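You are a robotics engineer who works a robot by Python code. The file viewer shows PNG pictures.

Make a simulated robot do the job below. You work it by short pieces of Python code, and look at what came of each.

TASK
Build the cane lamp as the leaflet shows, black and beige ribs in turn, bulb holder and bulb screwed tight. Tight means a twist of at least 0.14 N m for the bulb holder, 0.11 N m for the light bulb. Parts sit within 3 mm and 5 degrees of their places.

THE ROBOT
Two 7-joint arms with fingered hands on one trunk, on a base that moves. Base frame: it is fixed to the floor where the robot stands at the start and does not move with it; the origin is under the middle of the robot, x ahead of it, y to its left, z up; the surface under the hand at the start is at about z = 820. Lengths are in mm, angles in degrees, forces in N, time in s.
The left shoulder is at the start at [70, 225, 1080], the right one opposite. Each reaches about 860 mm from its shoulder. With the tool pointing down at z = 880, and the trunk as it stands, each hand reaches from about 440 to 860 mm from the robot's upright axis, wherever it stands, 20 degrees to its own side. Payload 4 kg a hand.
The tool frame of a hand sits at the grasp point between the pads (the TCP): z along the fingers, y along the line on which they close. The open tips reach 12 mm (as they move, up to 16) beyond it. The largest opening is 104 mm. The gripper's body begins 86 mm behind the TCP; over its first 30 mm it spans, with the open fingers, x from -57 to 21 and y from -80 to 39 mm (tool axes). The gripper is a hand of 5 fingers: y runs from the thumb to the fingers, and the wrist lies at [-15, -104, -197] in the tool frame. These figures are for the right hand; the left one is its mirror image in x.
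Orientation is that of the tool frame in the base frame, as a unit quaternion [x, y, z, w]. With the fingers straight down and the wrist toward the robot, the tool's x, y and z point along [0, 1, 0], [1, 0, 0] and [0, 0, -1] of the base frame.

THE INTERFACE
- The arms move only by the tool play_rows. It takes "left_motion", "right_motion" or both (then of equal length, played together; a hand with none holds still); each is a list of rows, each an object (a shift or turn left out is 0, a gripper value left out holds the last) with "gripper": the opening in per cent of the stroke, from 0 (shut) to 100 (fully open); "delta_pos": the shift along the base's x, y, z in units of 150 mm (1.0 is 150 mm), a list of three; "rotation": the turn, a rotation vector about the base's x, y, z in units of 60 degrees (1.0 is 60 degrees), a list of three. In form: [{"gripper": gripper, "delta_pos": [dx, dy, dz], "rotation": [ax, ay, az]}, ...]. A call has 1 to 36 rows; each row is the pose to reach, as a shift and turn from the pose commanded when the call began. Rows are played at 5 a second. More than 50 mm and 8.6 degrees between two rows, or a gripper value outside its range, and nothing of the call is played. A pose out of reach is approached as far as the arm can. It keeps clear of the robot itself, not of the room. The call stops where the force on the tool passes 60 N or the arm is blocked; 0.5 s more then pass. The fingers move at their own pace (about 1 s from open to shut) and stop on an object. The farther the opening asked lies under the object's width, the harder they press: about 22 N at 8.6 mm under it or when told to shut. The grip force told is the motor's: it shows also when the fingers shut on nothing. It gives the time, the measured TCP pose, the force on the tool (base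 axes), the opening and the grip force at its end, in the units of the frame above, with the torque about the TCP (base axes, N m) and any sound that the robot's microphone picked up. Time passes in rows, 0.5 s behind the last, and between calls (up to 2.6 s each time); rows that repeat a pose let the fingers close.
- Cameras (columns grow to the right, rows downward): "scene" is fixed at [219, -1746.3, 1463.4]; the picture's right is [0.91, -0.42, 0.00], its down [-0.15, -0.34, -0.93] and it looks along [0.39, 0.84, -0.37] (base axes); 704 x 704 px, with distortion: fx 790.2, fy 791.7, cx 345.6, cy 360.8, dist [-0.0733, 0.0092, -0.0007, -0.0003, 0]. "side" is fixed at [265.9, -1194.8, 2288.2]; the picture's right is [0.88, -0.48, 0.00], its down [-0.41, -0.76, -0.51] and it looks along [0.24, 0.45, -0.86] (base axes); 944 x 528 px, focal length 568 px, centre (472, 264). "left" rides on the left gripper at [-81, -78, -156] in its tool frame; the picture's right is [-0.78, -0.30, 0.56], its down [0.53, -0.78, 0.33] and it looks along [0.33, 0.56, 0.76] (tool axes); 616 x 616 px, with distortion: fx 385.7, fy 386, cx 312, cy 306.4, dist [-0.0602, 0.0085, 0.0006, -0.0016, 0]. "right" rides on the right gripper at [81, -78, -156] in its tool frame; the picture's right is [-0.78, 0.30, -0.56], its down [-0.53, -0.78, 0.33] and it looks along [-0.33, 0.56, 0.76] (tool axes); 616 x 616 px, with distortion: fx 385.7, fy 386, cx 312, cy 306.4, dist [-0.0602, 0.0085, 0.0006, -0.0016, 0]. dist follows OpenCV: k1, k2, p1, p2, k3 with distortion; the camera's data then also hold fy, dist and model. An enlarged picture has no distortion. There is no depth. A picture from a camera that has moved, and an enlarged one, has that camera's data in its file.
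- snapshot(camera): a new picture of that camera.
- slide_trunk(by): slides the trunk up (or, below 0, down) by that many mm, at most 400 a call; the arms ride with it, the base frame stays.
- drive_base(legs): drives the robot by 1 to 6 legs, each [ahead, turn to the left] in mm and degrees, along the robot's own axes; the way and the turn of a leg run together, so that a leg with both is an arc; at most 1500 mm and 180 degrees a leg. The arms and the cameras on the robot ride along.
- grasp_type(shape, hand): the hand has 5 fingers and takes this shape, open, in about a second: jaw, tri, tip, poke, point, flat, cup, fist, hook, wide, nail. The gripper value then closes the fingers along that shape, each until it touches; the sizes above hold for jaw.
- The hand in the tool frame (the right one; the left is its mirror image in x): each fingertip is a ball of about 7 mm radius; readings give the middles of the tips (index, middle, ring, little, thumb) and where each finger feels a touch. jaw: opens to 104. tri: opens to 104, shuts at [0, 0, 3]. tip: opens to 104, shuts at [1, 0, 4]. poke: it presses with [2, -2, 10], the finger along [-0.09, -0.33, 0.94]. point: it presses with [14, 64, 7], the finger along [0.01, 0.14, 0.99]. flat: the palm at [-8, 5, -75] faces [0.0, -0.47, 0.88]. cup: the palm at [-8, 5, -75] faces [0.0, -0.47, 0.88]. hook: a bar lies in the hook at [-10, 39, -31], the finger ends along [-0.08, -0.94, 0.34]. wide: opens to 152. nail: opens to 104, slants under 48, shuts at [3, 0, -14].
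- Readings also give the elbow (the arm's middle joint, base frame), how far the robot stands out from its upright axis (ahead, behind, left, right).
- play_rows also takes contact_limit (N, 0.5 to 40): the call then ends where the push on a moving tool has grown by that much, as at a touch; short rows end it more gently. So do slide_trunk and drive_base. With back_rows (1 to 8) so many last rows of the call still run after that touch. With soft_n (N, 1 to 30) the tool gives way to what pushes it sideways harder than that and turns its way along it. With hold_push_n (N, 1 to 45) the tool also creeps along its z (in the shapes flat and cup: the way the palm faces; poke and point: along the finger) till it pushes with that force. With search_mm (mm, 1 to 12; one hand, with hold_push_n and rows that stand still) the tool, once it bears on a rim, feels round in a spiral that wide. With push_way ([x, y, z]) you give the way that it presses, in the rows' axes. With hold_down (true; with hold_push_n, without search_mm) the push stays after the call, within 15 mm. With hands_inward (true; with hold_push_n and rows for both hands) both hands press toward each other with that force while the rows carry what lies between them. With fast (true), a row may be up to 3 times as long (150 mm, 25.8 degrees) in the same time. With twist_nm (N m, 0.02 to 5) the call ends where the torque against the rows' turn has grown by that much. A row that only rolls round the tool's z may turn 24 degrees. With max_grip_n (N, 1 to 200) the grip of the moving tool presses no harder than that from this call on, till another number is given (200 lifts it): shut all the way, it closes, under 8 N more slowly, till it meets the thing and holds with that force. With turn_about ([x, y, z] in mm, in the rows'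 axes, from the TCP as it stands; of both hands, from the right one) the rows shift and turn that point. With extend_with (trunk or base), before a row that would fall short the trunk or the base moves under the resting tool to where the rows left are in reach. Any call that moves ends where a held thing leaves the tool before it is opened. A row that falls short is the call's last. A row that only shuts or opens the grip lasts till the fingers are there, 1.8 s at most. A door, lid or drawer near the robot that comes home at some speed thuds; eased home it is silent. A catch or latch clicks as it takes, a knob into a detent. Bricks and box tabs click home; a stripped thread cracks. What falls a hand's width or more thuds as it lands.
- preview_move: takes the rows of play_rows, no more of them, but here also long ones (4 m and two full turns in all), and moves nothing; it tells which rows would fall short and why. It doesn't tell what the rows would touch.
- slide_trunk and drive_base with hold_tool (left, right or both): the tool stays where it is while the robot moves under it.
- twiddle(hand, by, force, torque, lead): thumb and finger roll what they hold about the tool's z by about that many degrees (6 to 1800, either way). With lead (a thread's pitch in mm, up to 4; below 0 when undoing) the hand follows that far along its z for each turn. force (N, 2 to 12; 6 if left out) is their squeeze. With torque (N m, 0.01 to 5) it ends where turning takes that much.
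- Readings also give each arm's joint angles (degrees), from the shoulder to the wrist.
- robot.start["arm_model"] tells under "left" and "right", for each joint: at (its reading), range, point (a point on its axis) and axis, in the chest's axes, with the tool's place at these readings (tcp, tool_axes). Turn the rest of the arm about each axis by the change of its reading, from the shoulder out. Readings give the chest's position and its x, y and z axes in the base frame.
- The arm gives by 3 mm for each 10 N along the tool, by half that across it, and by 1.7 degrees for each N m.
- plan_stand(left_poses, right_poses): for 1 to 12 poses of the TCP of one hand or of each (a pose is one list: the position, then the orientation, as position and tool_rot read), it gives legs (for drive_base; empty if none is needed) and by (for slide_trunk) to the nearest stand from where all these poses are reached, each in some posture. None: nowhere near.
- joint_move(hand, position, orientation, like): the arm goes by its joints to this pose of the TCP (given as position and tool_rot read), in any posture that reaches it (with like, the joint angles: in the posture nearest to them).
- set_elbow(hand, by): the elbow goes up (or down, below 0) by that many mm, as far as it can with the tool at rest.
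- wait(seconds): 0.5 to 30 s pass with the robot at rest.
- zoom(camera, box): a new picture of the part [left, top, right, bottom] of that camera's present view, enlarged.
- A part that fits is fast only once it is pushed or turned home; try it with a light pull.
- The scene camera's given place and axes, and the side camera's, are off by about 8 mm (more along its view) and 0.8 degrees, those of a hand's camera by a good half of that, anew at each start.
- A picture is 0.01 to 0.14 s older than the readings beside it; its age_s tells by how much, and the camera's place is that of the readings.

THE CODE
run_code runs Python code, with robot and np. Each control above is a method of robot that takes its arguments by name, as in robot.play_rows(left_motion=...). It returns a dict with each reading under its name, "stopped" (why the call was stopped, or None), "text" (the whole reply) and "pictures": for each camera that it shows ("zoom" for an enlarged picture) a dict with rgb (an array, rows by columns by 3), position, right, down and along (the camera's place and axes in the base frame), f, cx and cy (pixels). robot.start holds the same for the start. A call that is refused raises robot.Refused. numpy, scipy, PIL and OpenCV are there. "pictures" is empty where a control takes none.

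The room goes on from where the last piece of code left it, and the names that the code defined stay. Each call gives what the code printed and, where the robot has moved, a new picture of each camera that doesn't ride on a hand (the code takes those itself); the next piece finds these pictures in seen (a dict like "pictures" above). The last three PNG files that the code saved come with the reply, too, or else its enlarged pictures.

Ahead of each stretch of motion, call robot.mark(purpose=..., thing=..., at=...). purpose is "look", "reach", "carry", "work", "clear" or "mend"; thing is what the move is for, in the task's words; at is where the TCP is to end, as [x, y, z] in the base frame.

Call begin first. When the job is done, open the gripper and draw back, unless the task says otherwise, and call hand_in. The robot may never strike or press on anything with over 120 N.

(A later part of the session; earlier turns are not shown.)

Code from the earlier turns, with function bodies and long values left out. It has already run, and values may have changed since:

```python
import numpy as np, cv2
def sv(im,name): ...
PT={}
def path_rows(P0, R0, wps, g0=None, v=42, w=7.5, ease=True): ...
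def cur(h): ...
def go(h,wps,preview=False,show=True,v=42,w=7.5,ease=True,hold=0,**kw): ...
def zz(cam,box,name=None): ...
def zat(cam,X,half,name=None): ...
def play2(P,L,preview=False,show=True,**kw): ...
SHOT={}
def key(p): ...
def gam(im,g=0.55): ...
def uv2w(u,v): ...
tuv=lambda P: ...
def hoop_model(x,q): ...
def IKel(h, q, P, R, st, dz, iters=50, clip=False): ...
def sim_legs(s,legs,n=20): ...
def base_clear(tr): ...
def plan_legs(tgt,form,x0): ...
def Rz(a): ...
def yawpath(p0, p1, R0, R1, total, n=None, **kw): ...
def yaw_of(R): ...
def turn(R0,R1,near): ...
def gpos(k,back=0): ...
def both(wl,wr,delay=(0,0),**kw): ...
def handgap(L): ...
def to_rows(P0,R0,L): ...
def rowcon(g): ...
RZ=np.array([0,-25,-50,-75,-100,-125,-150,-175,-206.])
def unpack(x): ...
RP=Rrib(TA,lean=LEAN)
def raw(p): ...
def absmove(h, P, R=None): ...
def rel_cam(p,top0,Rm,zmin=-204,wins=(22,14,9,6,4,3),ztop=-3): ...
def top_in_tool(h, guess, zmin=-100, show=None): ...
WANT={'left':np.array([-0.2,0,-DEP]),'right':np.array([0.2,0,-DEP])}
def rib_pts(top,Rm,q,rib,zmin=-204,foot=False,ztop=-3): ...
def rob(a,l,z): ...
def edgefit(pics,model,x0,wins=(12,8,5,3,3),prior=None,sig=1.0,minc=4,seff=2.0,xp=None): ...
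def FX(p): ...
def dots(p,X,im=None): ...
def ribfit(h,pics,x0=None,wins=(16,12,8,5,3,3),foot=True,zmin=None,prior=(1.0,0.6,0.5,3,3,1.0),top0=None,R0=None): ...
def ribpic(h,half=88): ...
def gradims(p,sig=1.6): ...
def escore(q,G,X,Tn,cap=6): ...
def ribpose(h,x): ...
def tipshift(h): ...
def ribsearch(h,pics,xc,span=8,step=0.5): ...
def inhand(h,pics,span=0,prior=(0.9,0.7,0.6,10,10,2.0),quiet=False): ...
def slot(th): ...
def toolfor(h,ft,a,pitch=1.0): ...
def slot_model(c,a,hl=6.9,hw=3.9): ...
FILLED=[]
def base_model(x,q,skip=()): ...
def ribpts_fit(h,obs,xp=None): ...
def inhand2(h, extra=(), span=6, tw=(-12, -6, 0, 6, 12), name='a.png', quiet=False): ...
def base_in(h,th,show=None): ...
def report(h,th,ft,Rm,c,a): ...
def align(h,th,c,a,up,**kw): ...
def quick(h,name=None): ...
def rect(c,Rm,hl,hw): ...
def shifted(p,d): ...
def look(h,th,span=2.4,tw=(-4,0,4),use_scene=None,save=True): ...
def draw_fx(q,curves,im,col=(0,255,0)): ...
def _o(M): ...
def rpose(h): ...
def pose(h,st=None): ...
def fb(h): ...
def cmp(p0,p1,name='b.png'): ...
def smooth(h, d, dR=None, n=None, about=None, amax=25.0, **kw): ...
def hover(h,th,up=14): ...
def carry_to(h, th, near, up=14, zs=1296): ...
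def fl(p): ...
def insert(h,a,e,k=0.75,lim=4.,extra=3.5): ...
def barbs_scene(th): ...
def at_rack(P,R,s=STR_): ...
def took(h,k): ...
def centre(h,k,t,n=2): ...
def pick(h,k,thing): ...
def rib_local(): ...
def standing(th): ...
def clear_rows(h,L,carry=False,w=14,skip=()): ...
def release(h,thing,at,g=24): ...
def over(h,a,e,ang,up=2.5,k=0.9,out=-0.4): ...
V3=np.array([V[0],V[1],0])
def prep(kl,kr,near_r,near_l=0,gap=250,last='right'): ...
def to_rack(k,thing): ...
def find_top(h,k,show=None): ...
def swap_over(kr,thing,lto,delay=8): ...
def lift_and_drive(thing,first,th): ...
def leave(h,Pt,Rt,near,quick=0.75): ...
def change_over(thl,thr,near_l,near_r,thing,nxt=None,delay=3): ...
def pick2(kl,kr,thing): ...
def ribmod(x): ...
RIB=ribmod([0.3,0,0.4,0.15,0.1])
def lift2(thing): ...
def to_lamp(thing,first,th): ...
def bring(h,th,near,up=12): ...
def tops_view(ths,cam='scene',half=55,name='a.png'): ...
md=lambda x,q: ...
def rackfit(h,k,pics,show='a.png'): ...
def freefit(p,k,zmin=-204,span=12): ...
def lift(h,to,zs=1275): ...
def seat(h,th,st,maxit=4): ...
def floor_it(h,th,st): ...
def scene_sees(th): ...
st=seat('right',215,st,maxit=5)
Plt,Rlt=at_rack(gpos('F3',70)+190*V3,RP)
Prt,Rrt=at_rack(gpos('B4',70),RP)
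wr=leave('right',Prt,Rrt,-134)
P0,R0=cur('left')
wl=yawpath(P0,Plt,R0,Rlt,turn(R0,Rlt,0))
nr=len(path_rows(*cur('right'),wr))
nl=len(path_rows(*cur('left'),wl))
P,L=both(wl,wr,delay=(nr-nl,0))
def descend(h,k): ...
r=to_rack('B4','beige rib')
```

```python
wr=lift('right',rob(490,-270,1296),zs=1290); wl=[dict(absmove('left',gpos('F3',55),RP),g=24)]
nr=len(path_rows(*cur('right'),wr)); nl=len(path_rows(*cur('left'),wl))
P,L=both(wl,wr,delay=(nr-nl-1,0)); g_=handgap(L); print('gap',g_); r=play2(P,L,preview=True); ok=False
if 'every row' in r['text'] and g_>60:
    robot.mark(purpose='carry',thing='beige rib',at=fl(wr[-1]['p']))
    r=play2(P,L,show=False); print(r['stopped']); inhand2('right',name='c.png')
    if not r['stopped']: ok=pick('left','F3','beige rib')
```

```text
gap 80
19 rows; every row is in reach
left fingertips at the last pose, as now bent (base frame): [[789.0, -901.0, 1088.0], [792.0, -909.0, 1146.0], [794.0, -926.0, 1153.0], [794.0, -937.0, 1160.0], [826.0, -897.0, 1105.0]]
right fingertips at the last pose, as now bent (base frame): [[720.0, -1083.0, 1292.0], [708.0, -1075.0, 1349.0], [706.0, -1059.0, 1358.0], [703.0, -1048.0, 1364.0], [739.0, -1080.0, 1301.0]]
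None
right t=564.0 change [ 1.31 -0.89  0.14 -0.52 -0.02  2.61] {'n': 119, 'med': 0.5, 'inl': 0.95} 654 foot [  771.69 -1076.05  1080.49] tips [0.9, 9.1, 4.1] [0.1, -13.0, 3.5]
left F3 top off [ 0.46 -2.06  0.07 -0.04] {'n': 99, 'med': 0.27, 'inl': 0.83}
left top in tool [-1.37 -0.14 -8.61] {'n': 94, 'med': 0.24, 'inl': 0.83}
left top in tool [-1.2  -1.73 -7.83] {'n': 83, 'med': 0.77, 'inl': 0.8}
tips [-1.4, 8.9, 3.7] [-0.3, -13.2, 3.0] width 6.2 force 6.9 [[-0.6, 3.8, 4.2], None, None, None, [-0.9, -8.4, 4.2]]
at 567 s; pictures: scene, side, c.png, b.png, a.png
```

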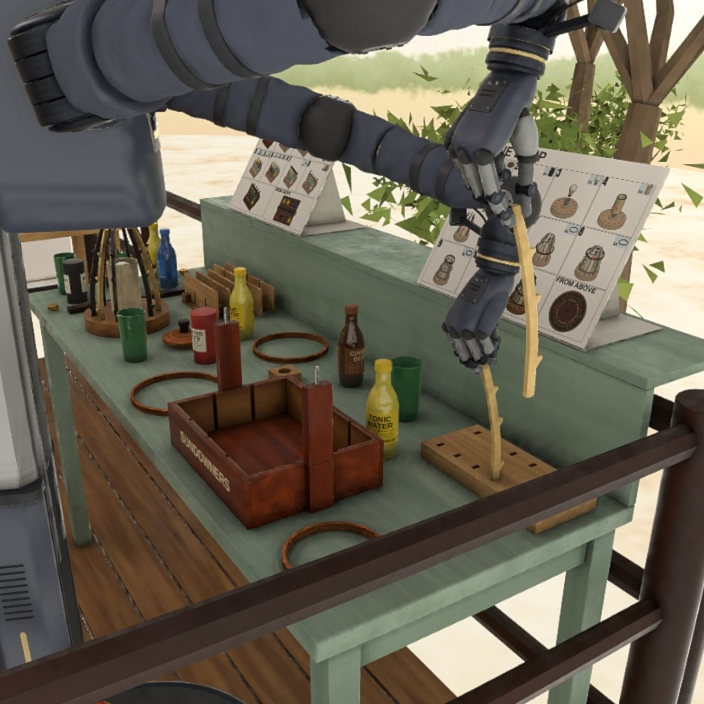

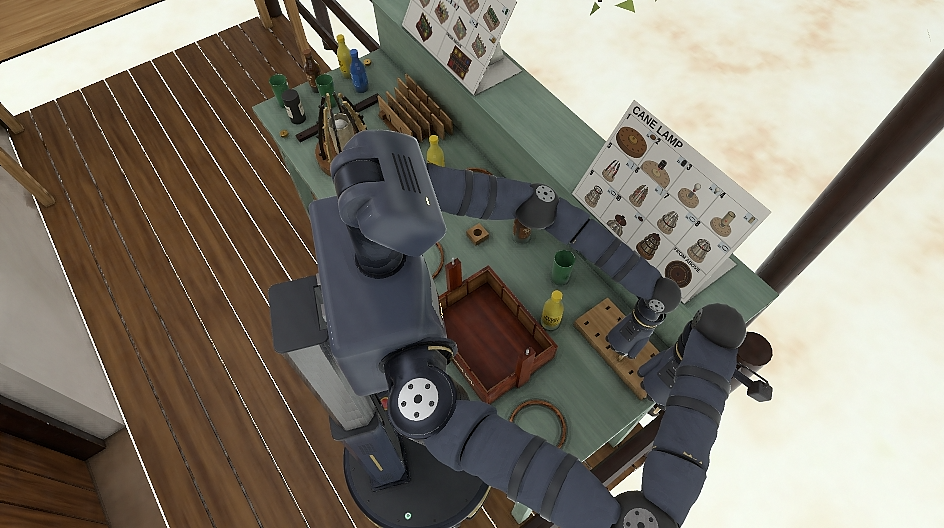

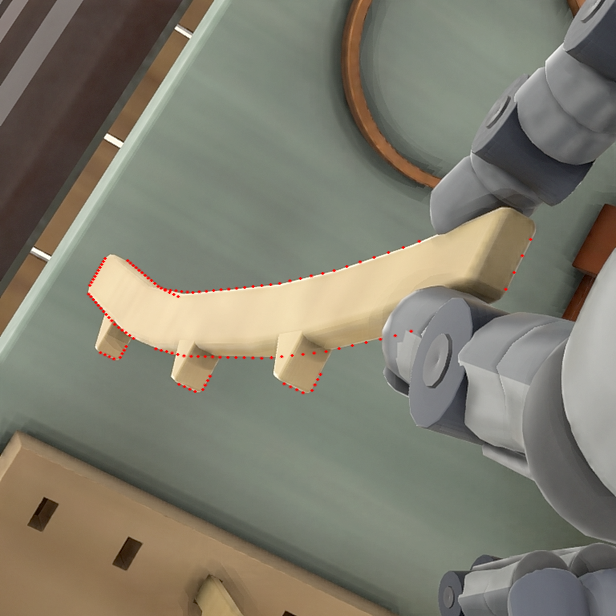

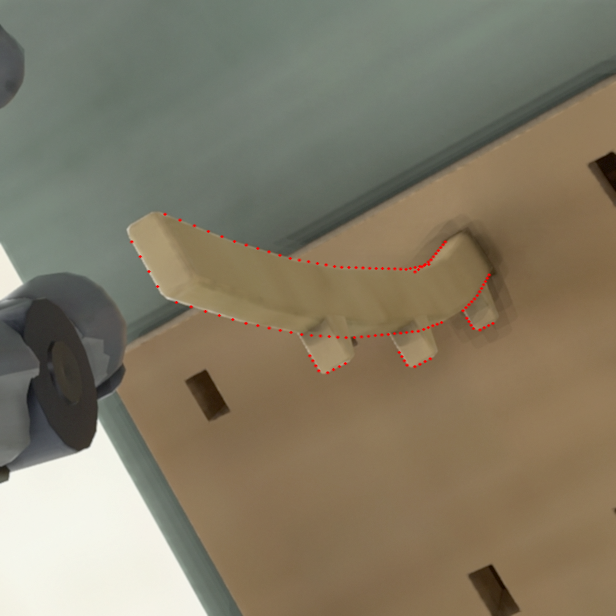

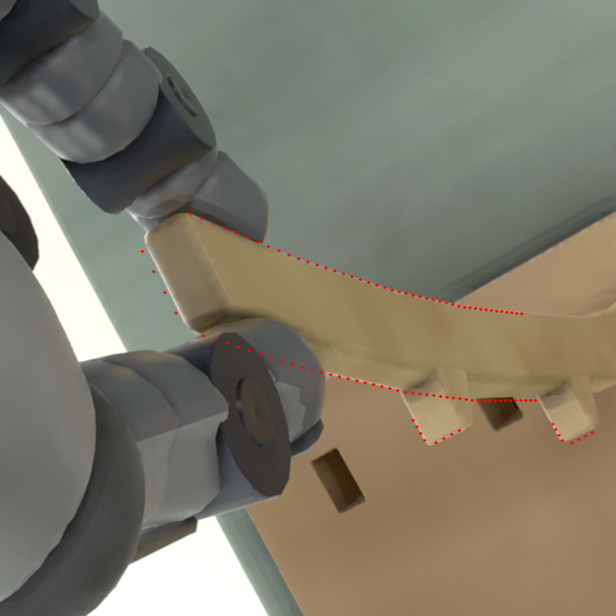

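```python
wl=lift('left',rob(500,150,1293),zs=1250)
robot.mark(purpose='carry',thing='beige rib',at=fl(wl[-1]['p']))
r=go('left',wl,show=False); print(r['stopped']); top,Rm,ft,p=inhand2('left',name='a.png')
HP={'small':[zat('right',np.array([588,-940,826.]),105),zat('side',np.array([588,-940,826.]),105),zat('scene',np.array([588,-940,826.]),105)],
    'medium':[zat('side',np.array([815,-178,826.]),115),zat('scene',np.array([815,-178,826.]),115)],'large':[zat('scene',np.array([527,-323,826.]),125)]}
st=None
if not r['stopped'] and ft[2]>1068 and to_lamp('beige rib','left',155):
    HP['large'].append(zat('side',np.array([527,-323,826.]),125))
    st=bring('left',155,74)
```

```text
None
left t=571.5 change [ 0.43  0.6  -0.08  0.58  0.39 -1.4 ] {'n': 114, 'med': 0.47, 'inl': 0.94} 627 foot [ 871.98 -667.44 1077.74] tips [-0.4, 8.7, 3.8] [-0.3, -13.2, 3.0]
[[-60.0, 119.2], [447.2, -42.7]] err [-0. -0.] clear (46, 69)
None (321.6, -313.3, 61.9, 1442.2)
left t=579.8 change [ 0.47  0.5  -0.11  0.08 -0.09 -1.11] {'n': 115, 'med': 0.49, 'inl': 0.95} 627 foot [ 429.11  243.77 1077.1 ] tips [-0.4, 8.7, 3.8] [-0.1, -13.2, 3.3]
right t=579.8 change [ 1.7  -1.67  0.29 -0.55 -1.09  2.14] {'n': 117, 'med': 0.5, 'inl': 0.93} 642 foot [ 797.5    42.54 1080.03] tips [0.7, 7.7, 4.5] [-0.5, -13.3, 3.0]
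(np.float64(13.1), np.float64(17.2))
18 rows; every row is in reach
left fingertips at the last pose, as now bent (base frame): [[481.0, 167.0, 1080.0], [496.0, 170.0, 1141.0], [503.0, 186.0, 1149.0], [509.0, 197.0, 1154.0], [463.0, 176.0, 1089.0]]
None
left t=584.3 change [ 0.34  0.48 -0.06 -0.08 -0.29 -1.46] {'n': 114, 'med': 0.5, 'inl': 0.95} 623 foot [436.45 188.77 865.86] tips [-0.4, 8.7, 3.8] [-0.1, -13.2, 3.3]
base off [ 1.55 -1.02 -0.04 -0.02] {'n': 71, 'med': 0.26, 'inl': 0.96}
left t=584.3 change [ 0.38  0.35 -0.37 -0.03 -0.32 -1.65] {'n': 203, 'med': 0.5, 'inl': 0.9} 727 tips [-0.4, 8.7, 3.8] [-0.1, -13.2, 3.3]
foot vs slot (out,side,up) [ 2.77 -1.24 11.63] angles [-0.41 -0.3  -0.8 ]
at 584 s; pictures: scene, side, b.png, c.png, a.png
```

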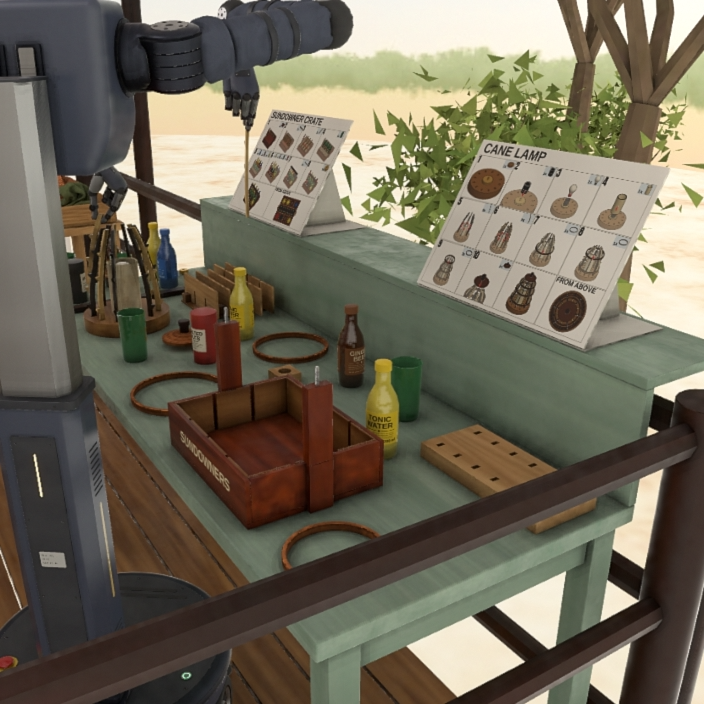

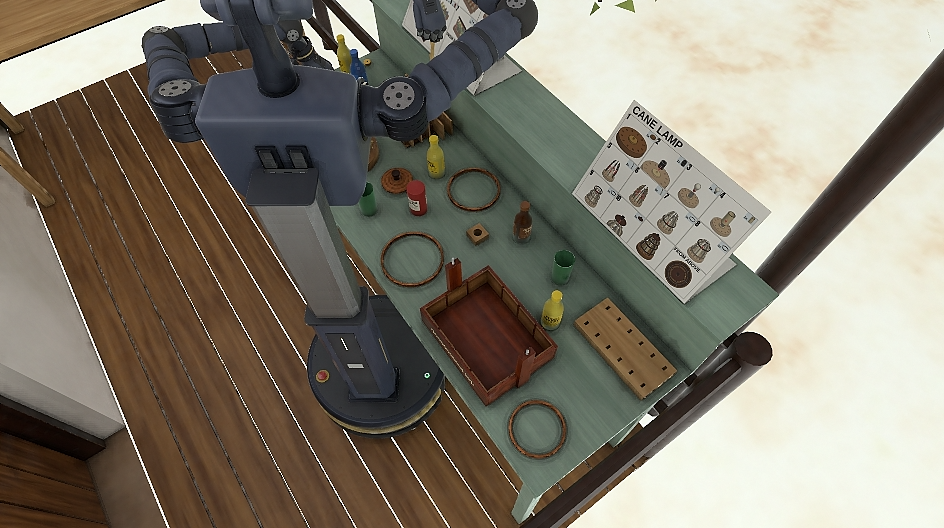

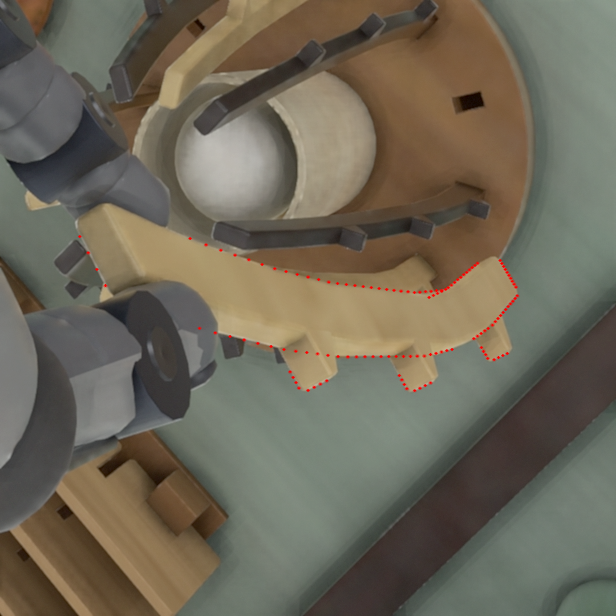

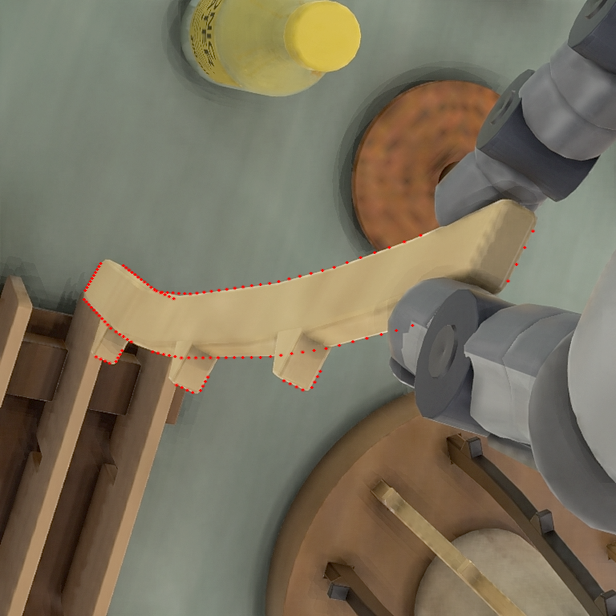

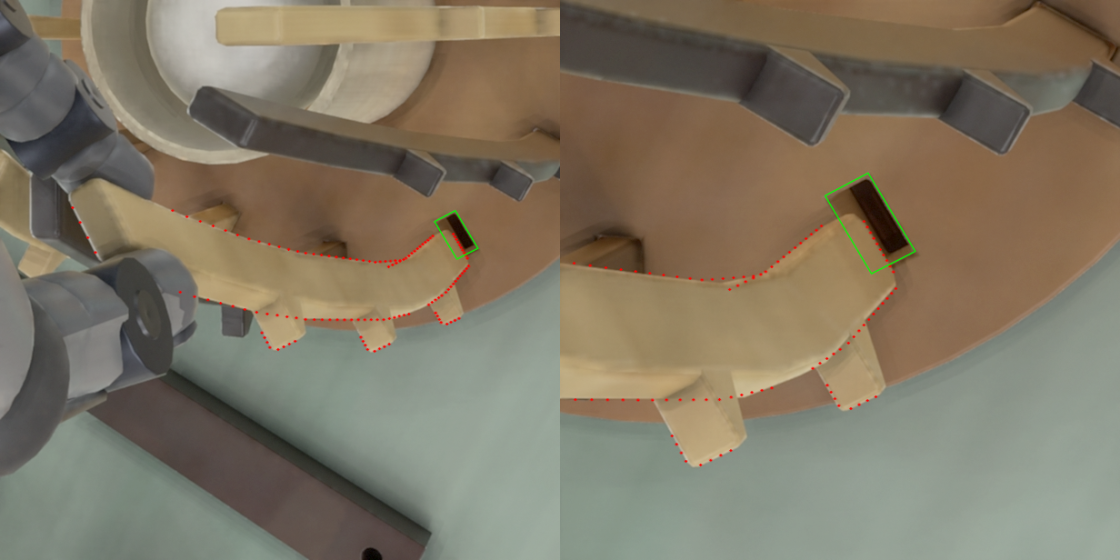

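```python
c,a,e,ang=st
p=zat('left',c,16); q=FX(p); im=draw_fx(dict(q,fixed=True),[rect(c,Rz(a),6.9,3.9)],gam(p['rgb'],0.55))
base_in('left',155,show='b.png'); sv(im,'a.png')
```

```text
base off [ 1.53 -1.   -0.05  0.07] {'n': 69, 'med': 0.26, 'inl': 0.96}
at 584 s; pictures: b.png, a.png
```

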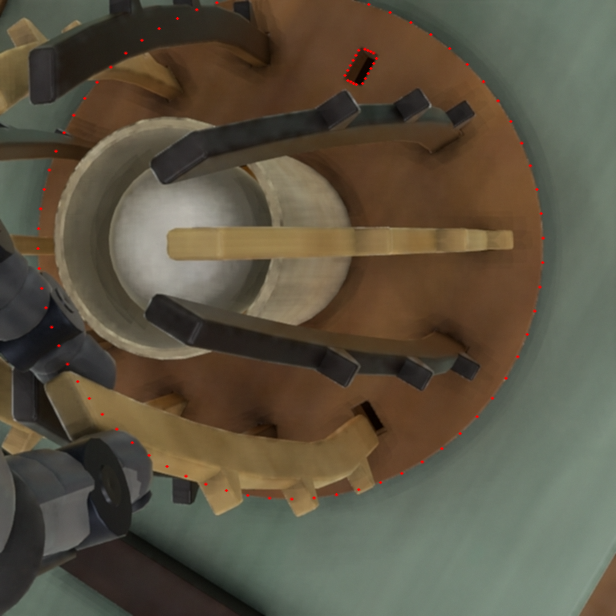

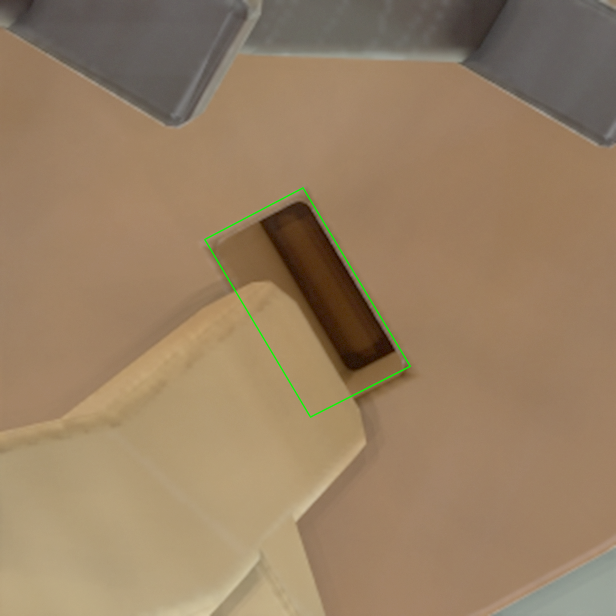

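```python
st=seat('left',155,st,maxit=5)
```

```text
base off [ 0.44 -0.53 -0.01 -0.45] {'n': 69, 'med': 0.25, 'inl': 0.99}
left t=585.9 change [ 0.44  0.42 -0.51 -0.01 -0.26 -1.88] {'n': 198, 'med': 0.46, 'inl': 0.9} 720 tips [-0.4, 8.7, 3.8] [-0.1, -13.2, 3.3]
foot vs slot (out,side,up) [-0.96 -0.85  4.22] angles [-0.33 -0.26 -1.  ]
base off [ 2.44  0.25 -0.02 -0.1 ] {'n': 67, 'med': 0.25, 'inl': 0.97}
left t=586.8 change [ 0.45  0.46 -0.62  0.12 -0.26 -1.85] {'n': 199, 'med': 0.51, 'inl': 0.9} 714 tips [-0.4, 8.7, 3.8] [-0.1, -13.2, 3.3]
foot vs slot (out,side,up) [-1.44  0.32  2.37] angles [-0.24 -0.19 -1.  ]
base off [ 0.37 -0.6  -0.11 -0.15] {'n': 67, 'med': 0.24, 'inl': 0.94}
left t=588.2 change [ 0.   -0.15 -0.3  -0.05 -0.66 -1.74] {'n': 203, 'med': 0.5, 'inl': 0.89} 719 tips [-0.4, 8.7, 3.8] [0.5, -12.2, 2.8]
foot vs slot (out,side,up) [ 0.54 -1.02 -5.35] angles [-0.39 -0.67 -0.89]
STOPPED stopped in row 7 (left hand): the force on the tool changed by as much as was asked; the commanded pose now lies on the row's line, as far along as the tool got
down 14.0 of 14.1 [-0.2, 1.2, 1.9]
base off [ 2.41 -1.52 -0.04  0.08] {'n': 65, 'med': 0.25, 'inl': 0.97}
left t=590.2 change [-0.29 -0.19 -0.05 -0.69 -1.1   1.61] {'n': 195, 'med': 0.68, 'inl': 0.79} 682 tips [-1.4, 8.0, 4.0] [-0.2, -12.9, 2.3]
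foot vs slot (out,side,up) [  0.97  -2.34 -19.05] angles [-1.1  -0.98  2.55]
at 590 s; pictures: scene, side, a.png
```

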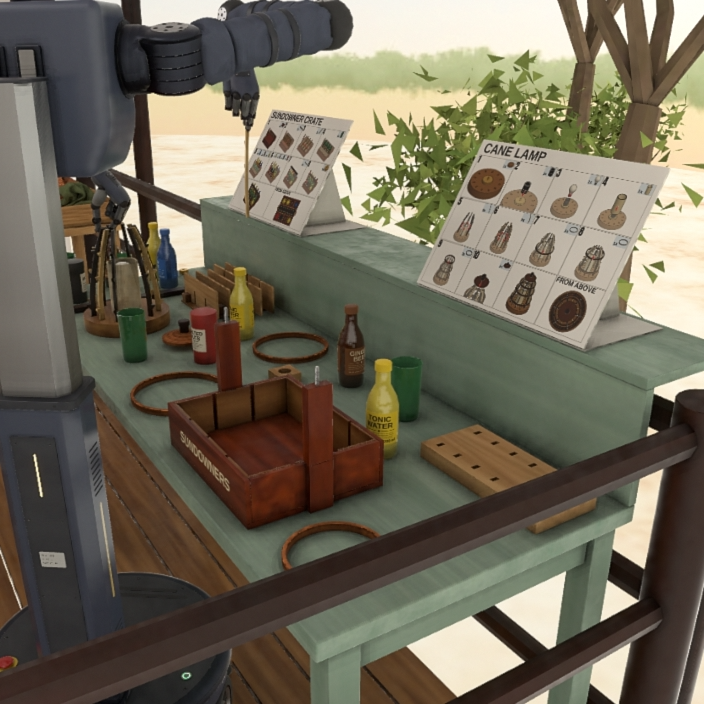

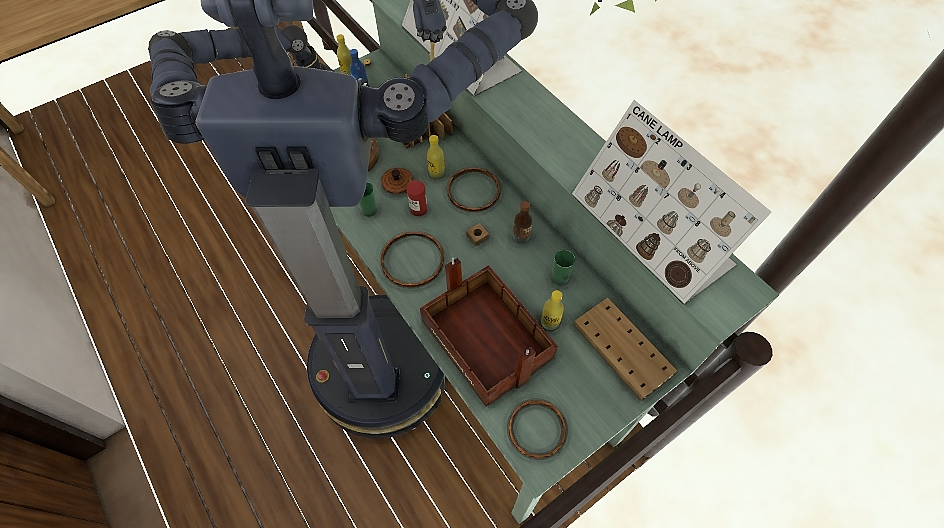

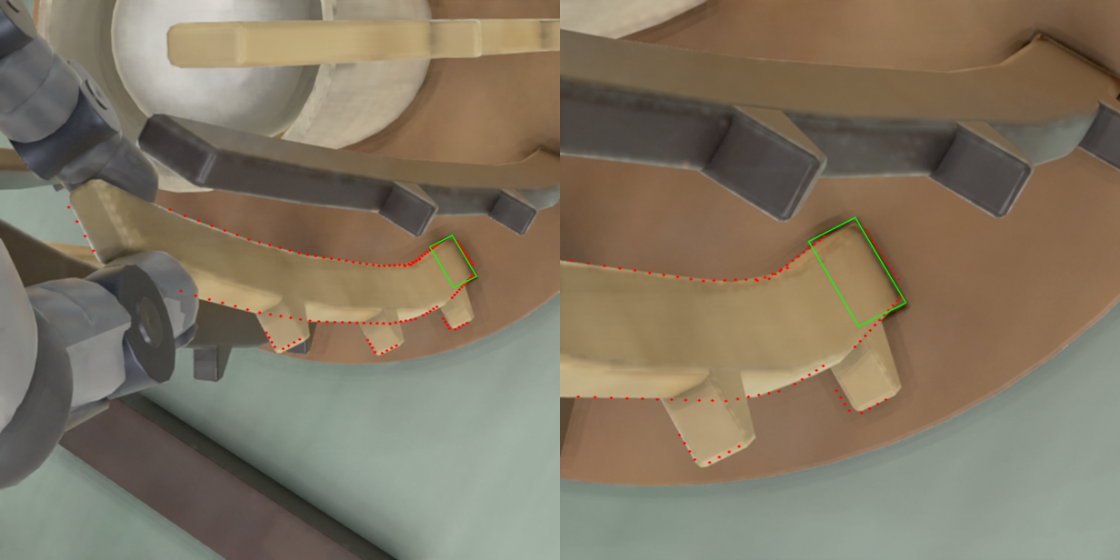

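```python
ims=[]
for k in HP:
    for p in HP[k]: ims.append(cv2.resize(gam(p['rgb'],0.75),(450,450)))
ims.append(np.zeros_like(ims[0]))
sv(np.vstack([np.hstack(ims[:4]),np.hstack(ims[4:8])]),'a.png')
print(RZ,RIB['r'])
```

```text
[   0.  -25.  -50.  -75. -100. -125. -150. -175. -206.] [ 0.   10.62 19.7  27.22 33.27 39.24 43.55 45.54 46.31]
at 590 s; pictures: a.png
```

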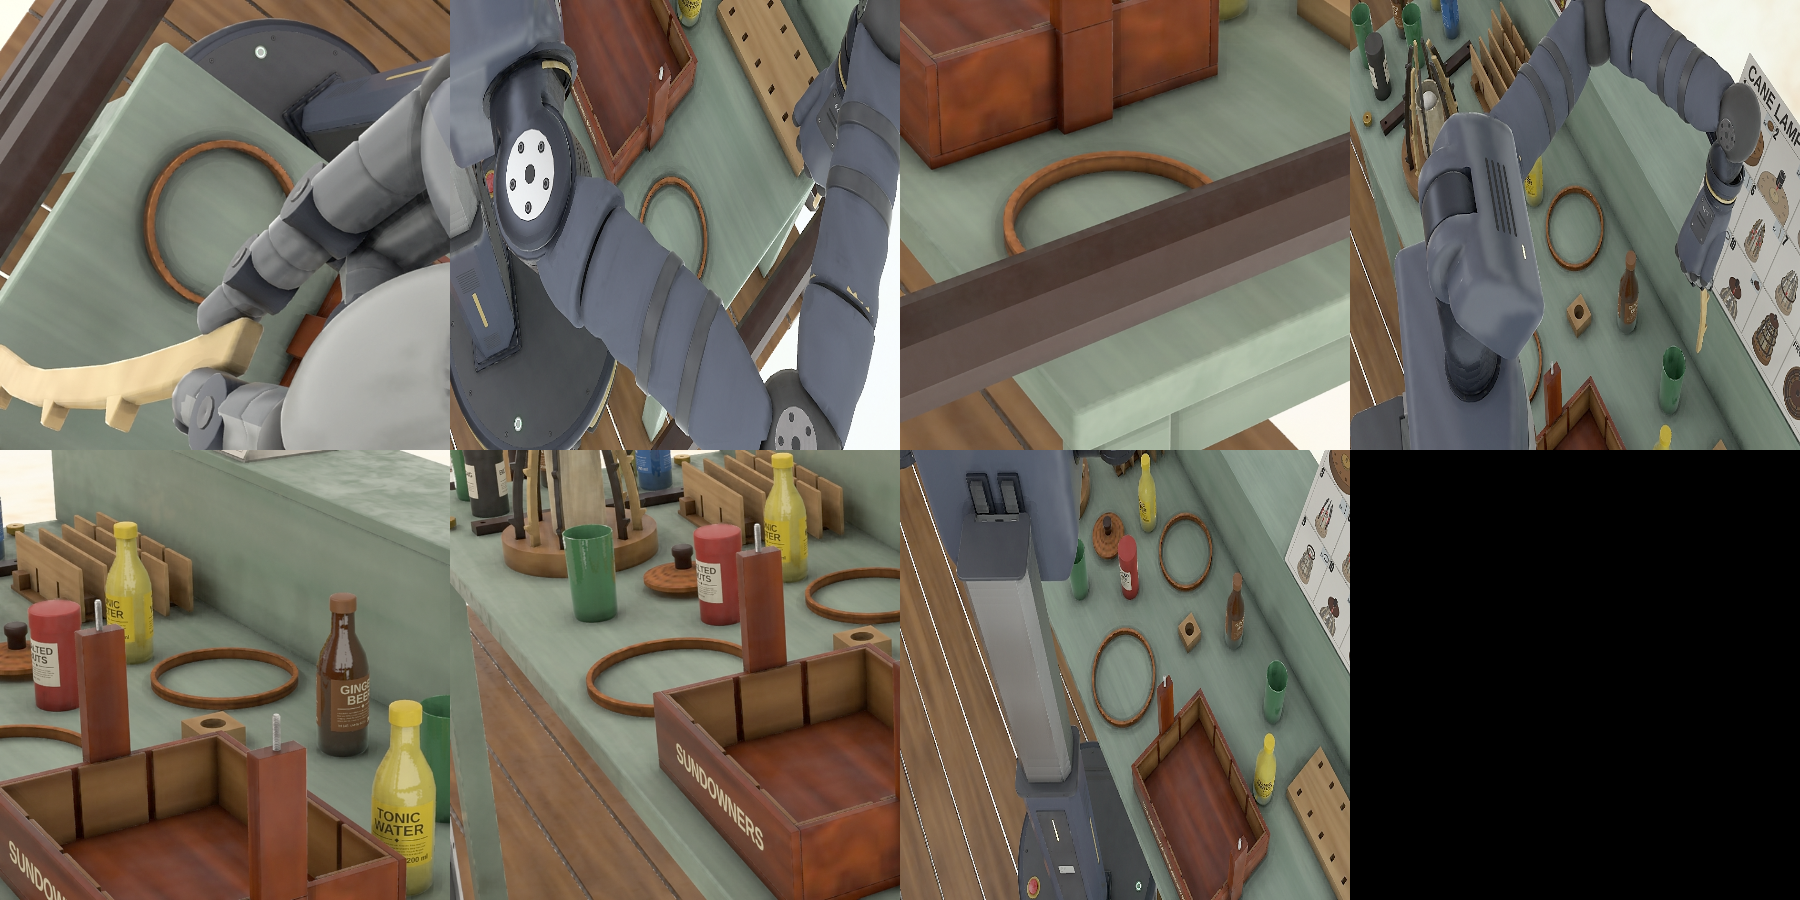

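```python
H0={'large':(527,-323,95),'medium':(815,-178,87),'small':(588,-940,72)}; HOOP={}
ims=[]
for k,(x0,y0,r0) in H0.items():
    X=np.array([x0,y0,826.]); pics=[zat('scene',X,56),zat('side',X,38)]
    for p in pics: SHOT.pop(key(p),None)
    md=lambda x,q:hoop_model(np.array([x[0],x[1],820.5,0,0,x[2],x[2]-x[3],x[4]]),q)
    best=None; Q=[FX(p) for p in pics]; G=[gradims(p,1.5) for p in pics]
    for dr in (-4,0,3):
        x,inf=edgefit(pics,md,np.array([x0,y0,r0+dr,7,12.]),wins=(14,10,7,5,3,3),prior=np.array([10,10,10,1.5,1.5])); sc=sum(escore(q,g,*md(x,q)) for q,g in zip(Q,G))
        if best is None or sc>best[0]: best=(sc,x,inf)
    sc,x,inf=best; print(k,x,inf); HOOP[k]=x
    ims.append(np.vstack([cv2.resize(dots(p,md(x,FX(p))[0],gam(p['rgb'],0.75)),(600,600) if p['cam']=='scene' else (600,600)) for p in pics]))
sv(np.hstack(ims),'a.png'); print([p['rgb'].shape for p in pics])
```

```text
large [ 522.25 -326.2    93.99    5.89   11.82] {'n': 243, 'med': 0.25, 'inl': 0.99}
medium [ 810.78 -183.63   84.99    5.82   11.97] {'n': 288, 'med': 0.26, 'inl': 0.99}
small [ 584.17 -937.85   71.87    5.81   11.22] {'n': 213, 'med': 0.34, 'inl': 0.91}
[(704, 704, 3), (528, 944, 3)]
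at 590 s; pictures: a.png
```

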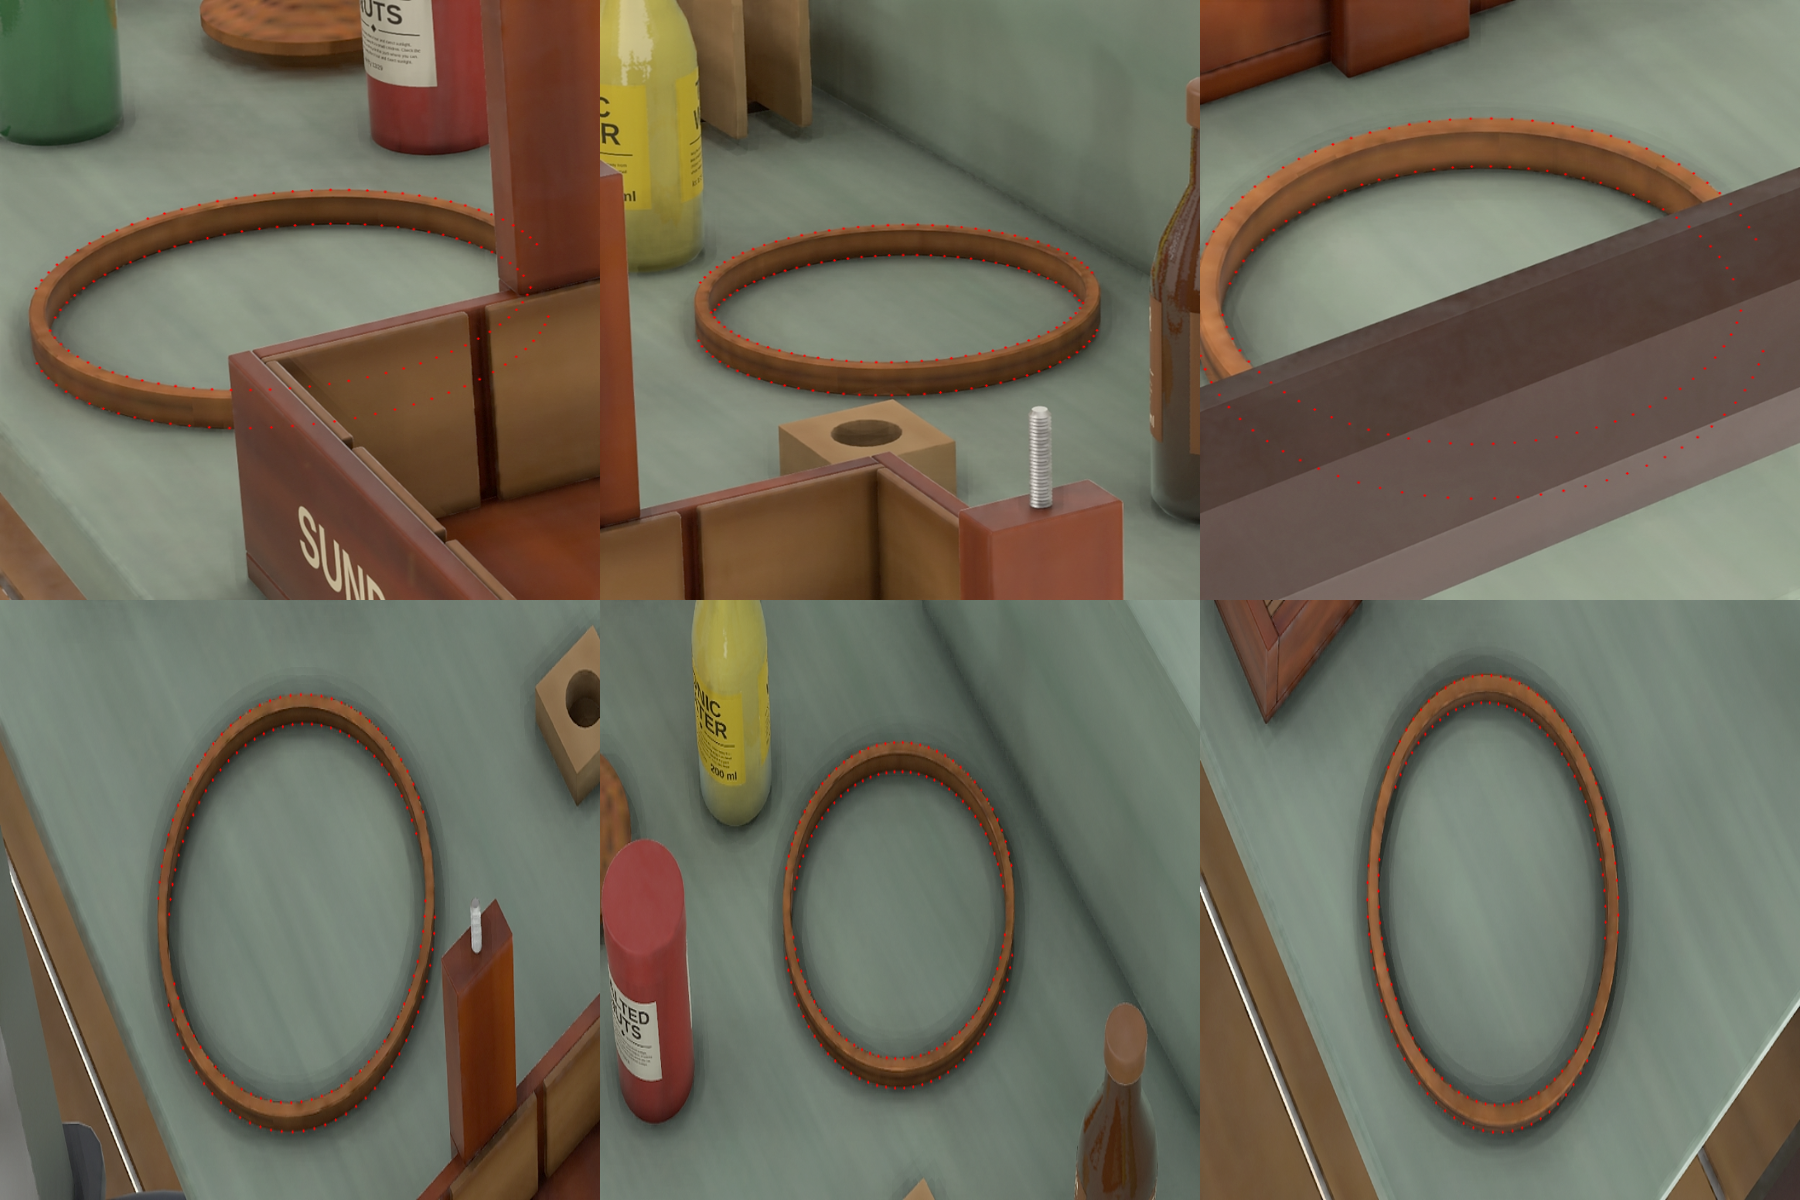

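```python
pa=robot.zoom(camera='side',box=[340,120,580,330]); 
p1=zz('side',[340,120,580,330],'a.png'); p2=zz('scene',[100,250,420,470],'b.png')
print(p1['rgb'].shape,p2['rgb'].shape)
print({k:v for k,v in PT.items() if not (k[0] in 'FB' and len(k)==2)})
```

```text
(528, 944, 3) (704, 704, 3)
{'barF': array([701.6 , 351.16, 834.89]), 'barN': array([397.19, 303.6 , 834.94]), 'blkFR': array([ 766.05, -363.18,  840.66]), 'blkNL': array([ 708.44, -325.28,  842.85]), 'blkNR': array([ 714.75, -374.06,  843.13]), 'bulb': array([ 735.06, -346.4 ,  888.15]), 'cFL': array([ 690.51, -492.29,  898.47]), 'cFR': array([ 729.5 , -794.24,  898.63]), 'cNL': array([ 460.13, -522.27,  898.37]), 'cNLb': array([ 459.74, -521.54,  821.22]), 'cNR': array([ 498.91, -824.37,  898.2 ]), 'lfBL': array([ 969.22, -480.95, 1040.9 ]), 'lfBR': array([1020.53, -878.71, 1040.52]), 'lfC': array([1033.54, -826.58, 1073.03]), 'nutF': array([747.34, 542.01, 835.26]), 'nutN': array([349.67, 344.43, 835.35]), 's0': array([543.63, 226.38, 853.98]), 's1': array([575.45, 199.6 , 853.96]), 's10': array([463.43, 219.45, 854.08]), 's11': array([502.67, 233.69, 854.03]), 's2': array([589.56, 160.47, 853.97]), 's3': array([582.53, 119.58, 853.87]), 's4': array([555.53,  87.8 , 853.92]), 's7': array([443.77, 107.49, 853.83]), 's8': array([429.54, 146.58, 853.94]), 's9': array([436.8 , 187.64, 854.07]), 'scL': array([ 575.46, -505.72, 1045.26]), 'scR': array([ 614.4 , -810.11, 1045.1 ]), 'stud': array([509.77, 154.  , 872.81]), 'blue': array([676.65, 430.43, 985.58]), 'hold': array([594.67, 480.58, 865.88]), 's5': array([516.56,  73.44, 853.78]), 's6': array([475.43,  80.69, 854.02]), 'hold2': array([509.74, 153.64, 907.1 ])}
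at 590 s; pictures: a.png, b.png
```

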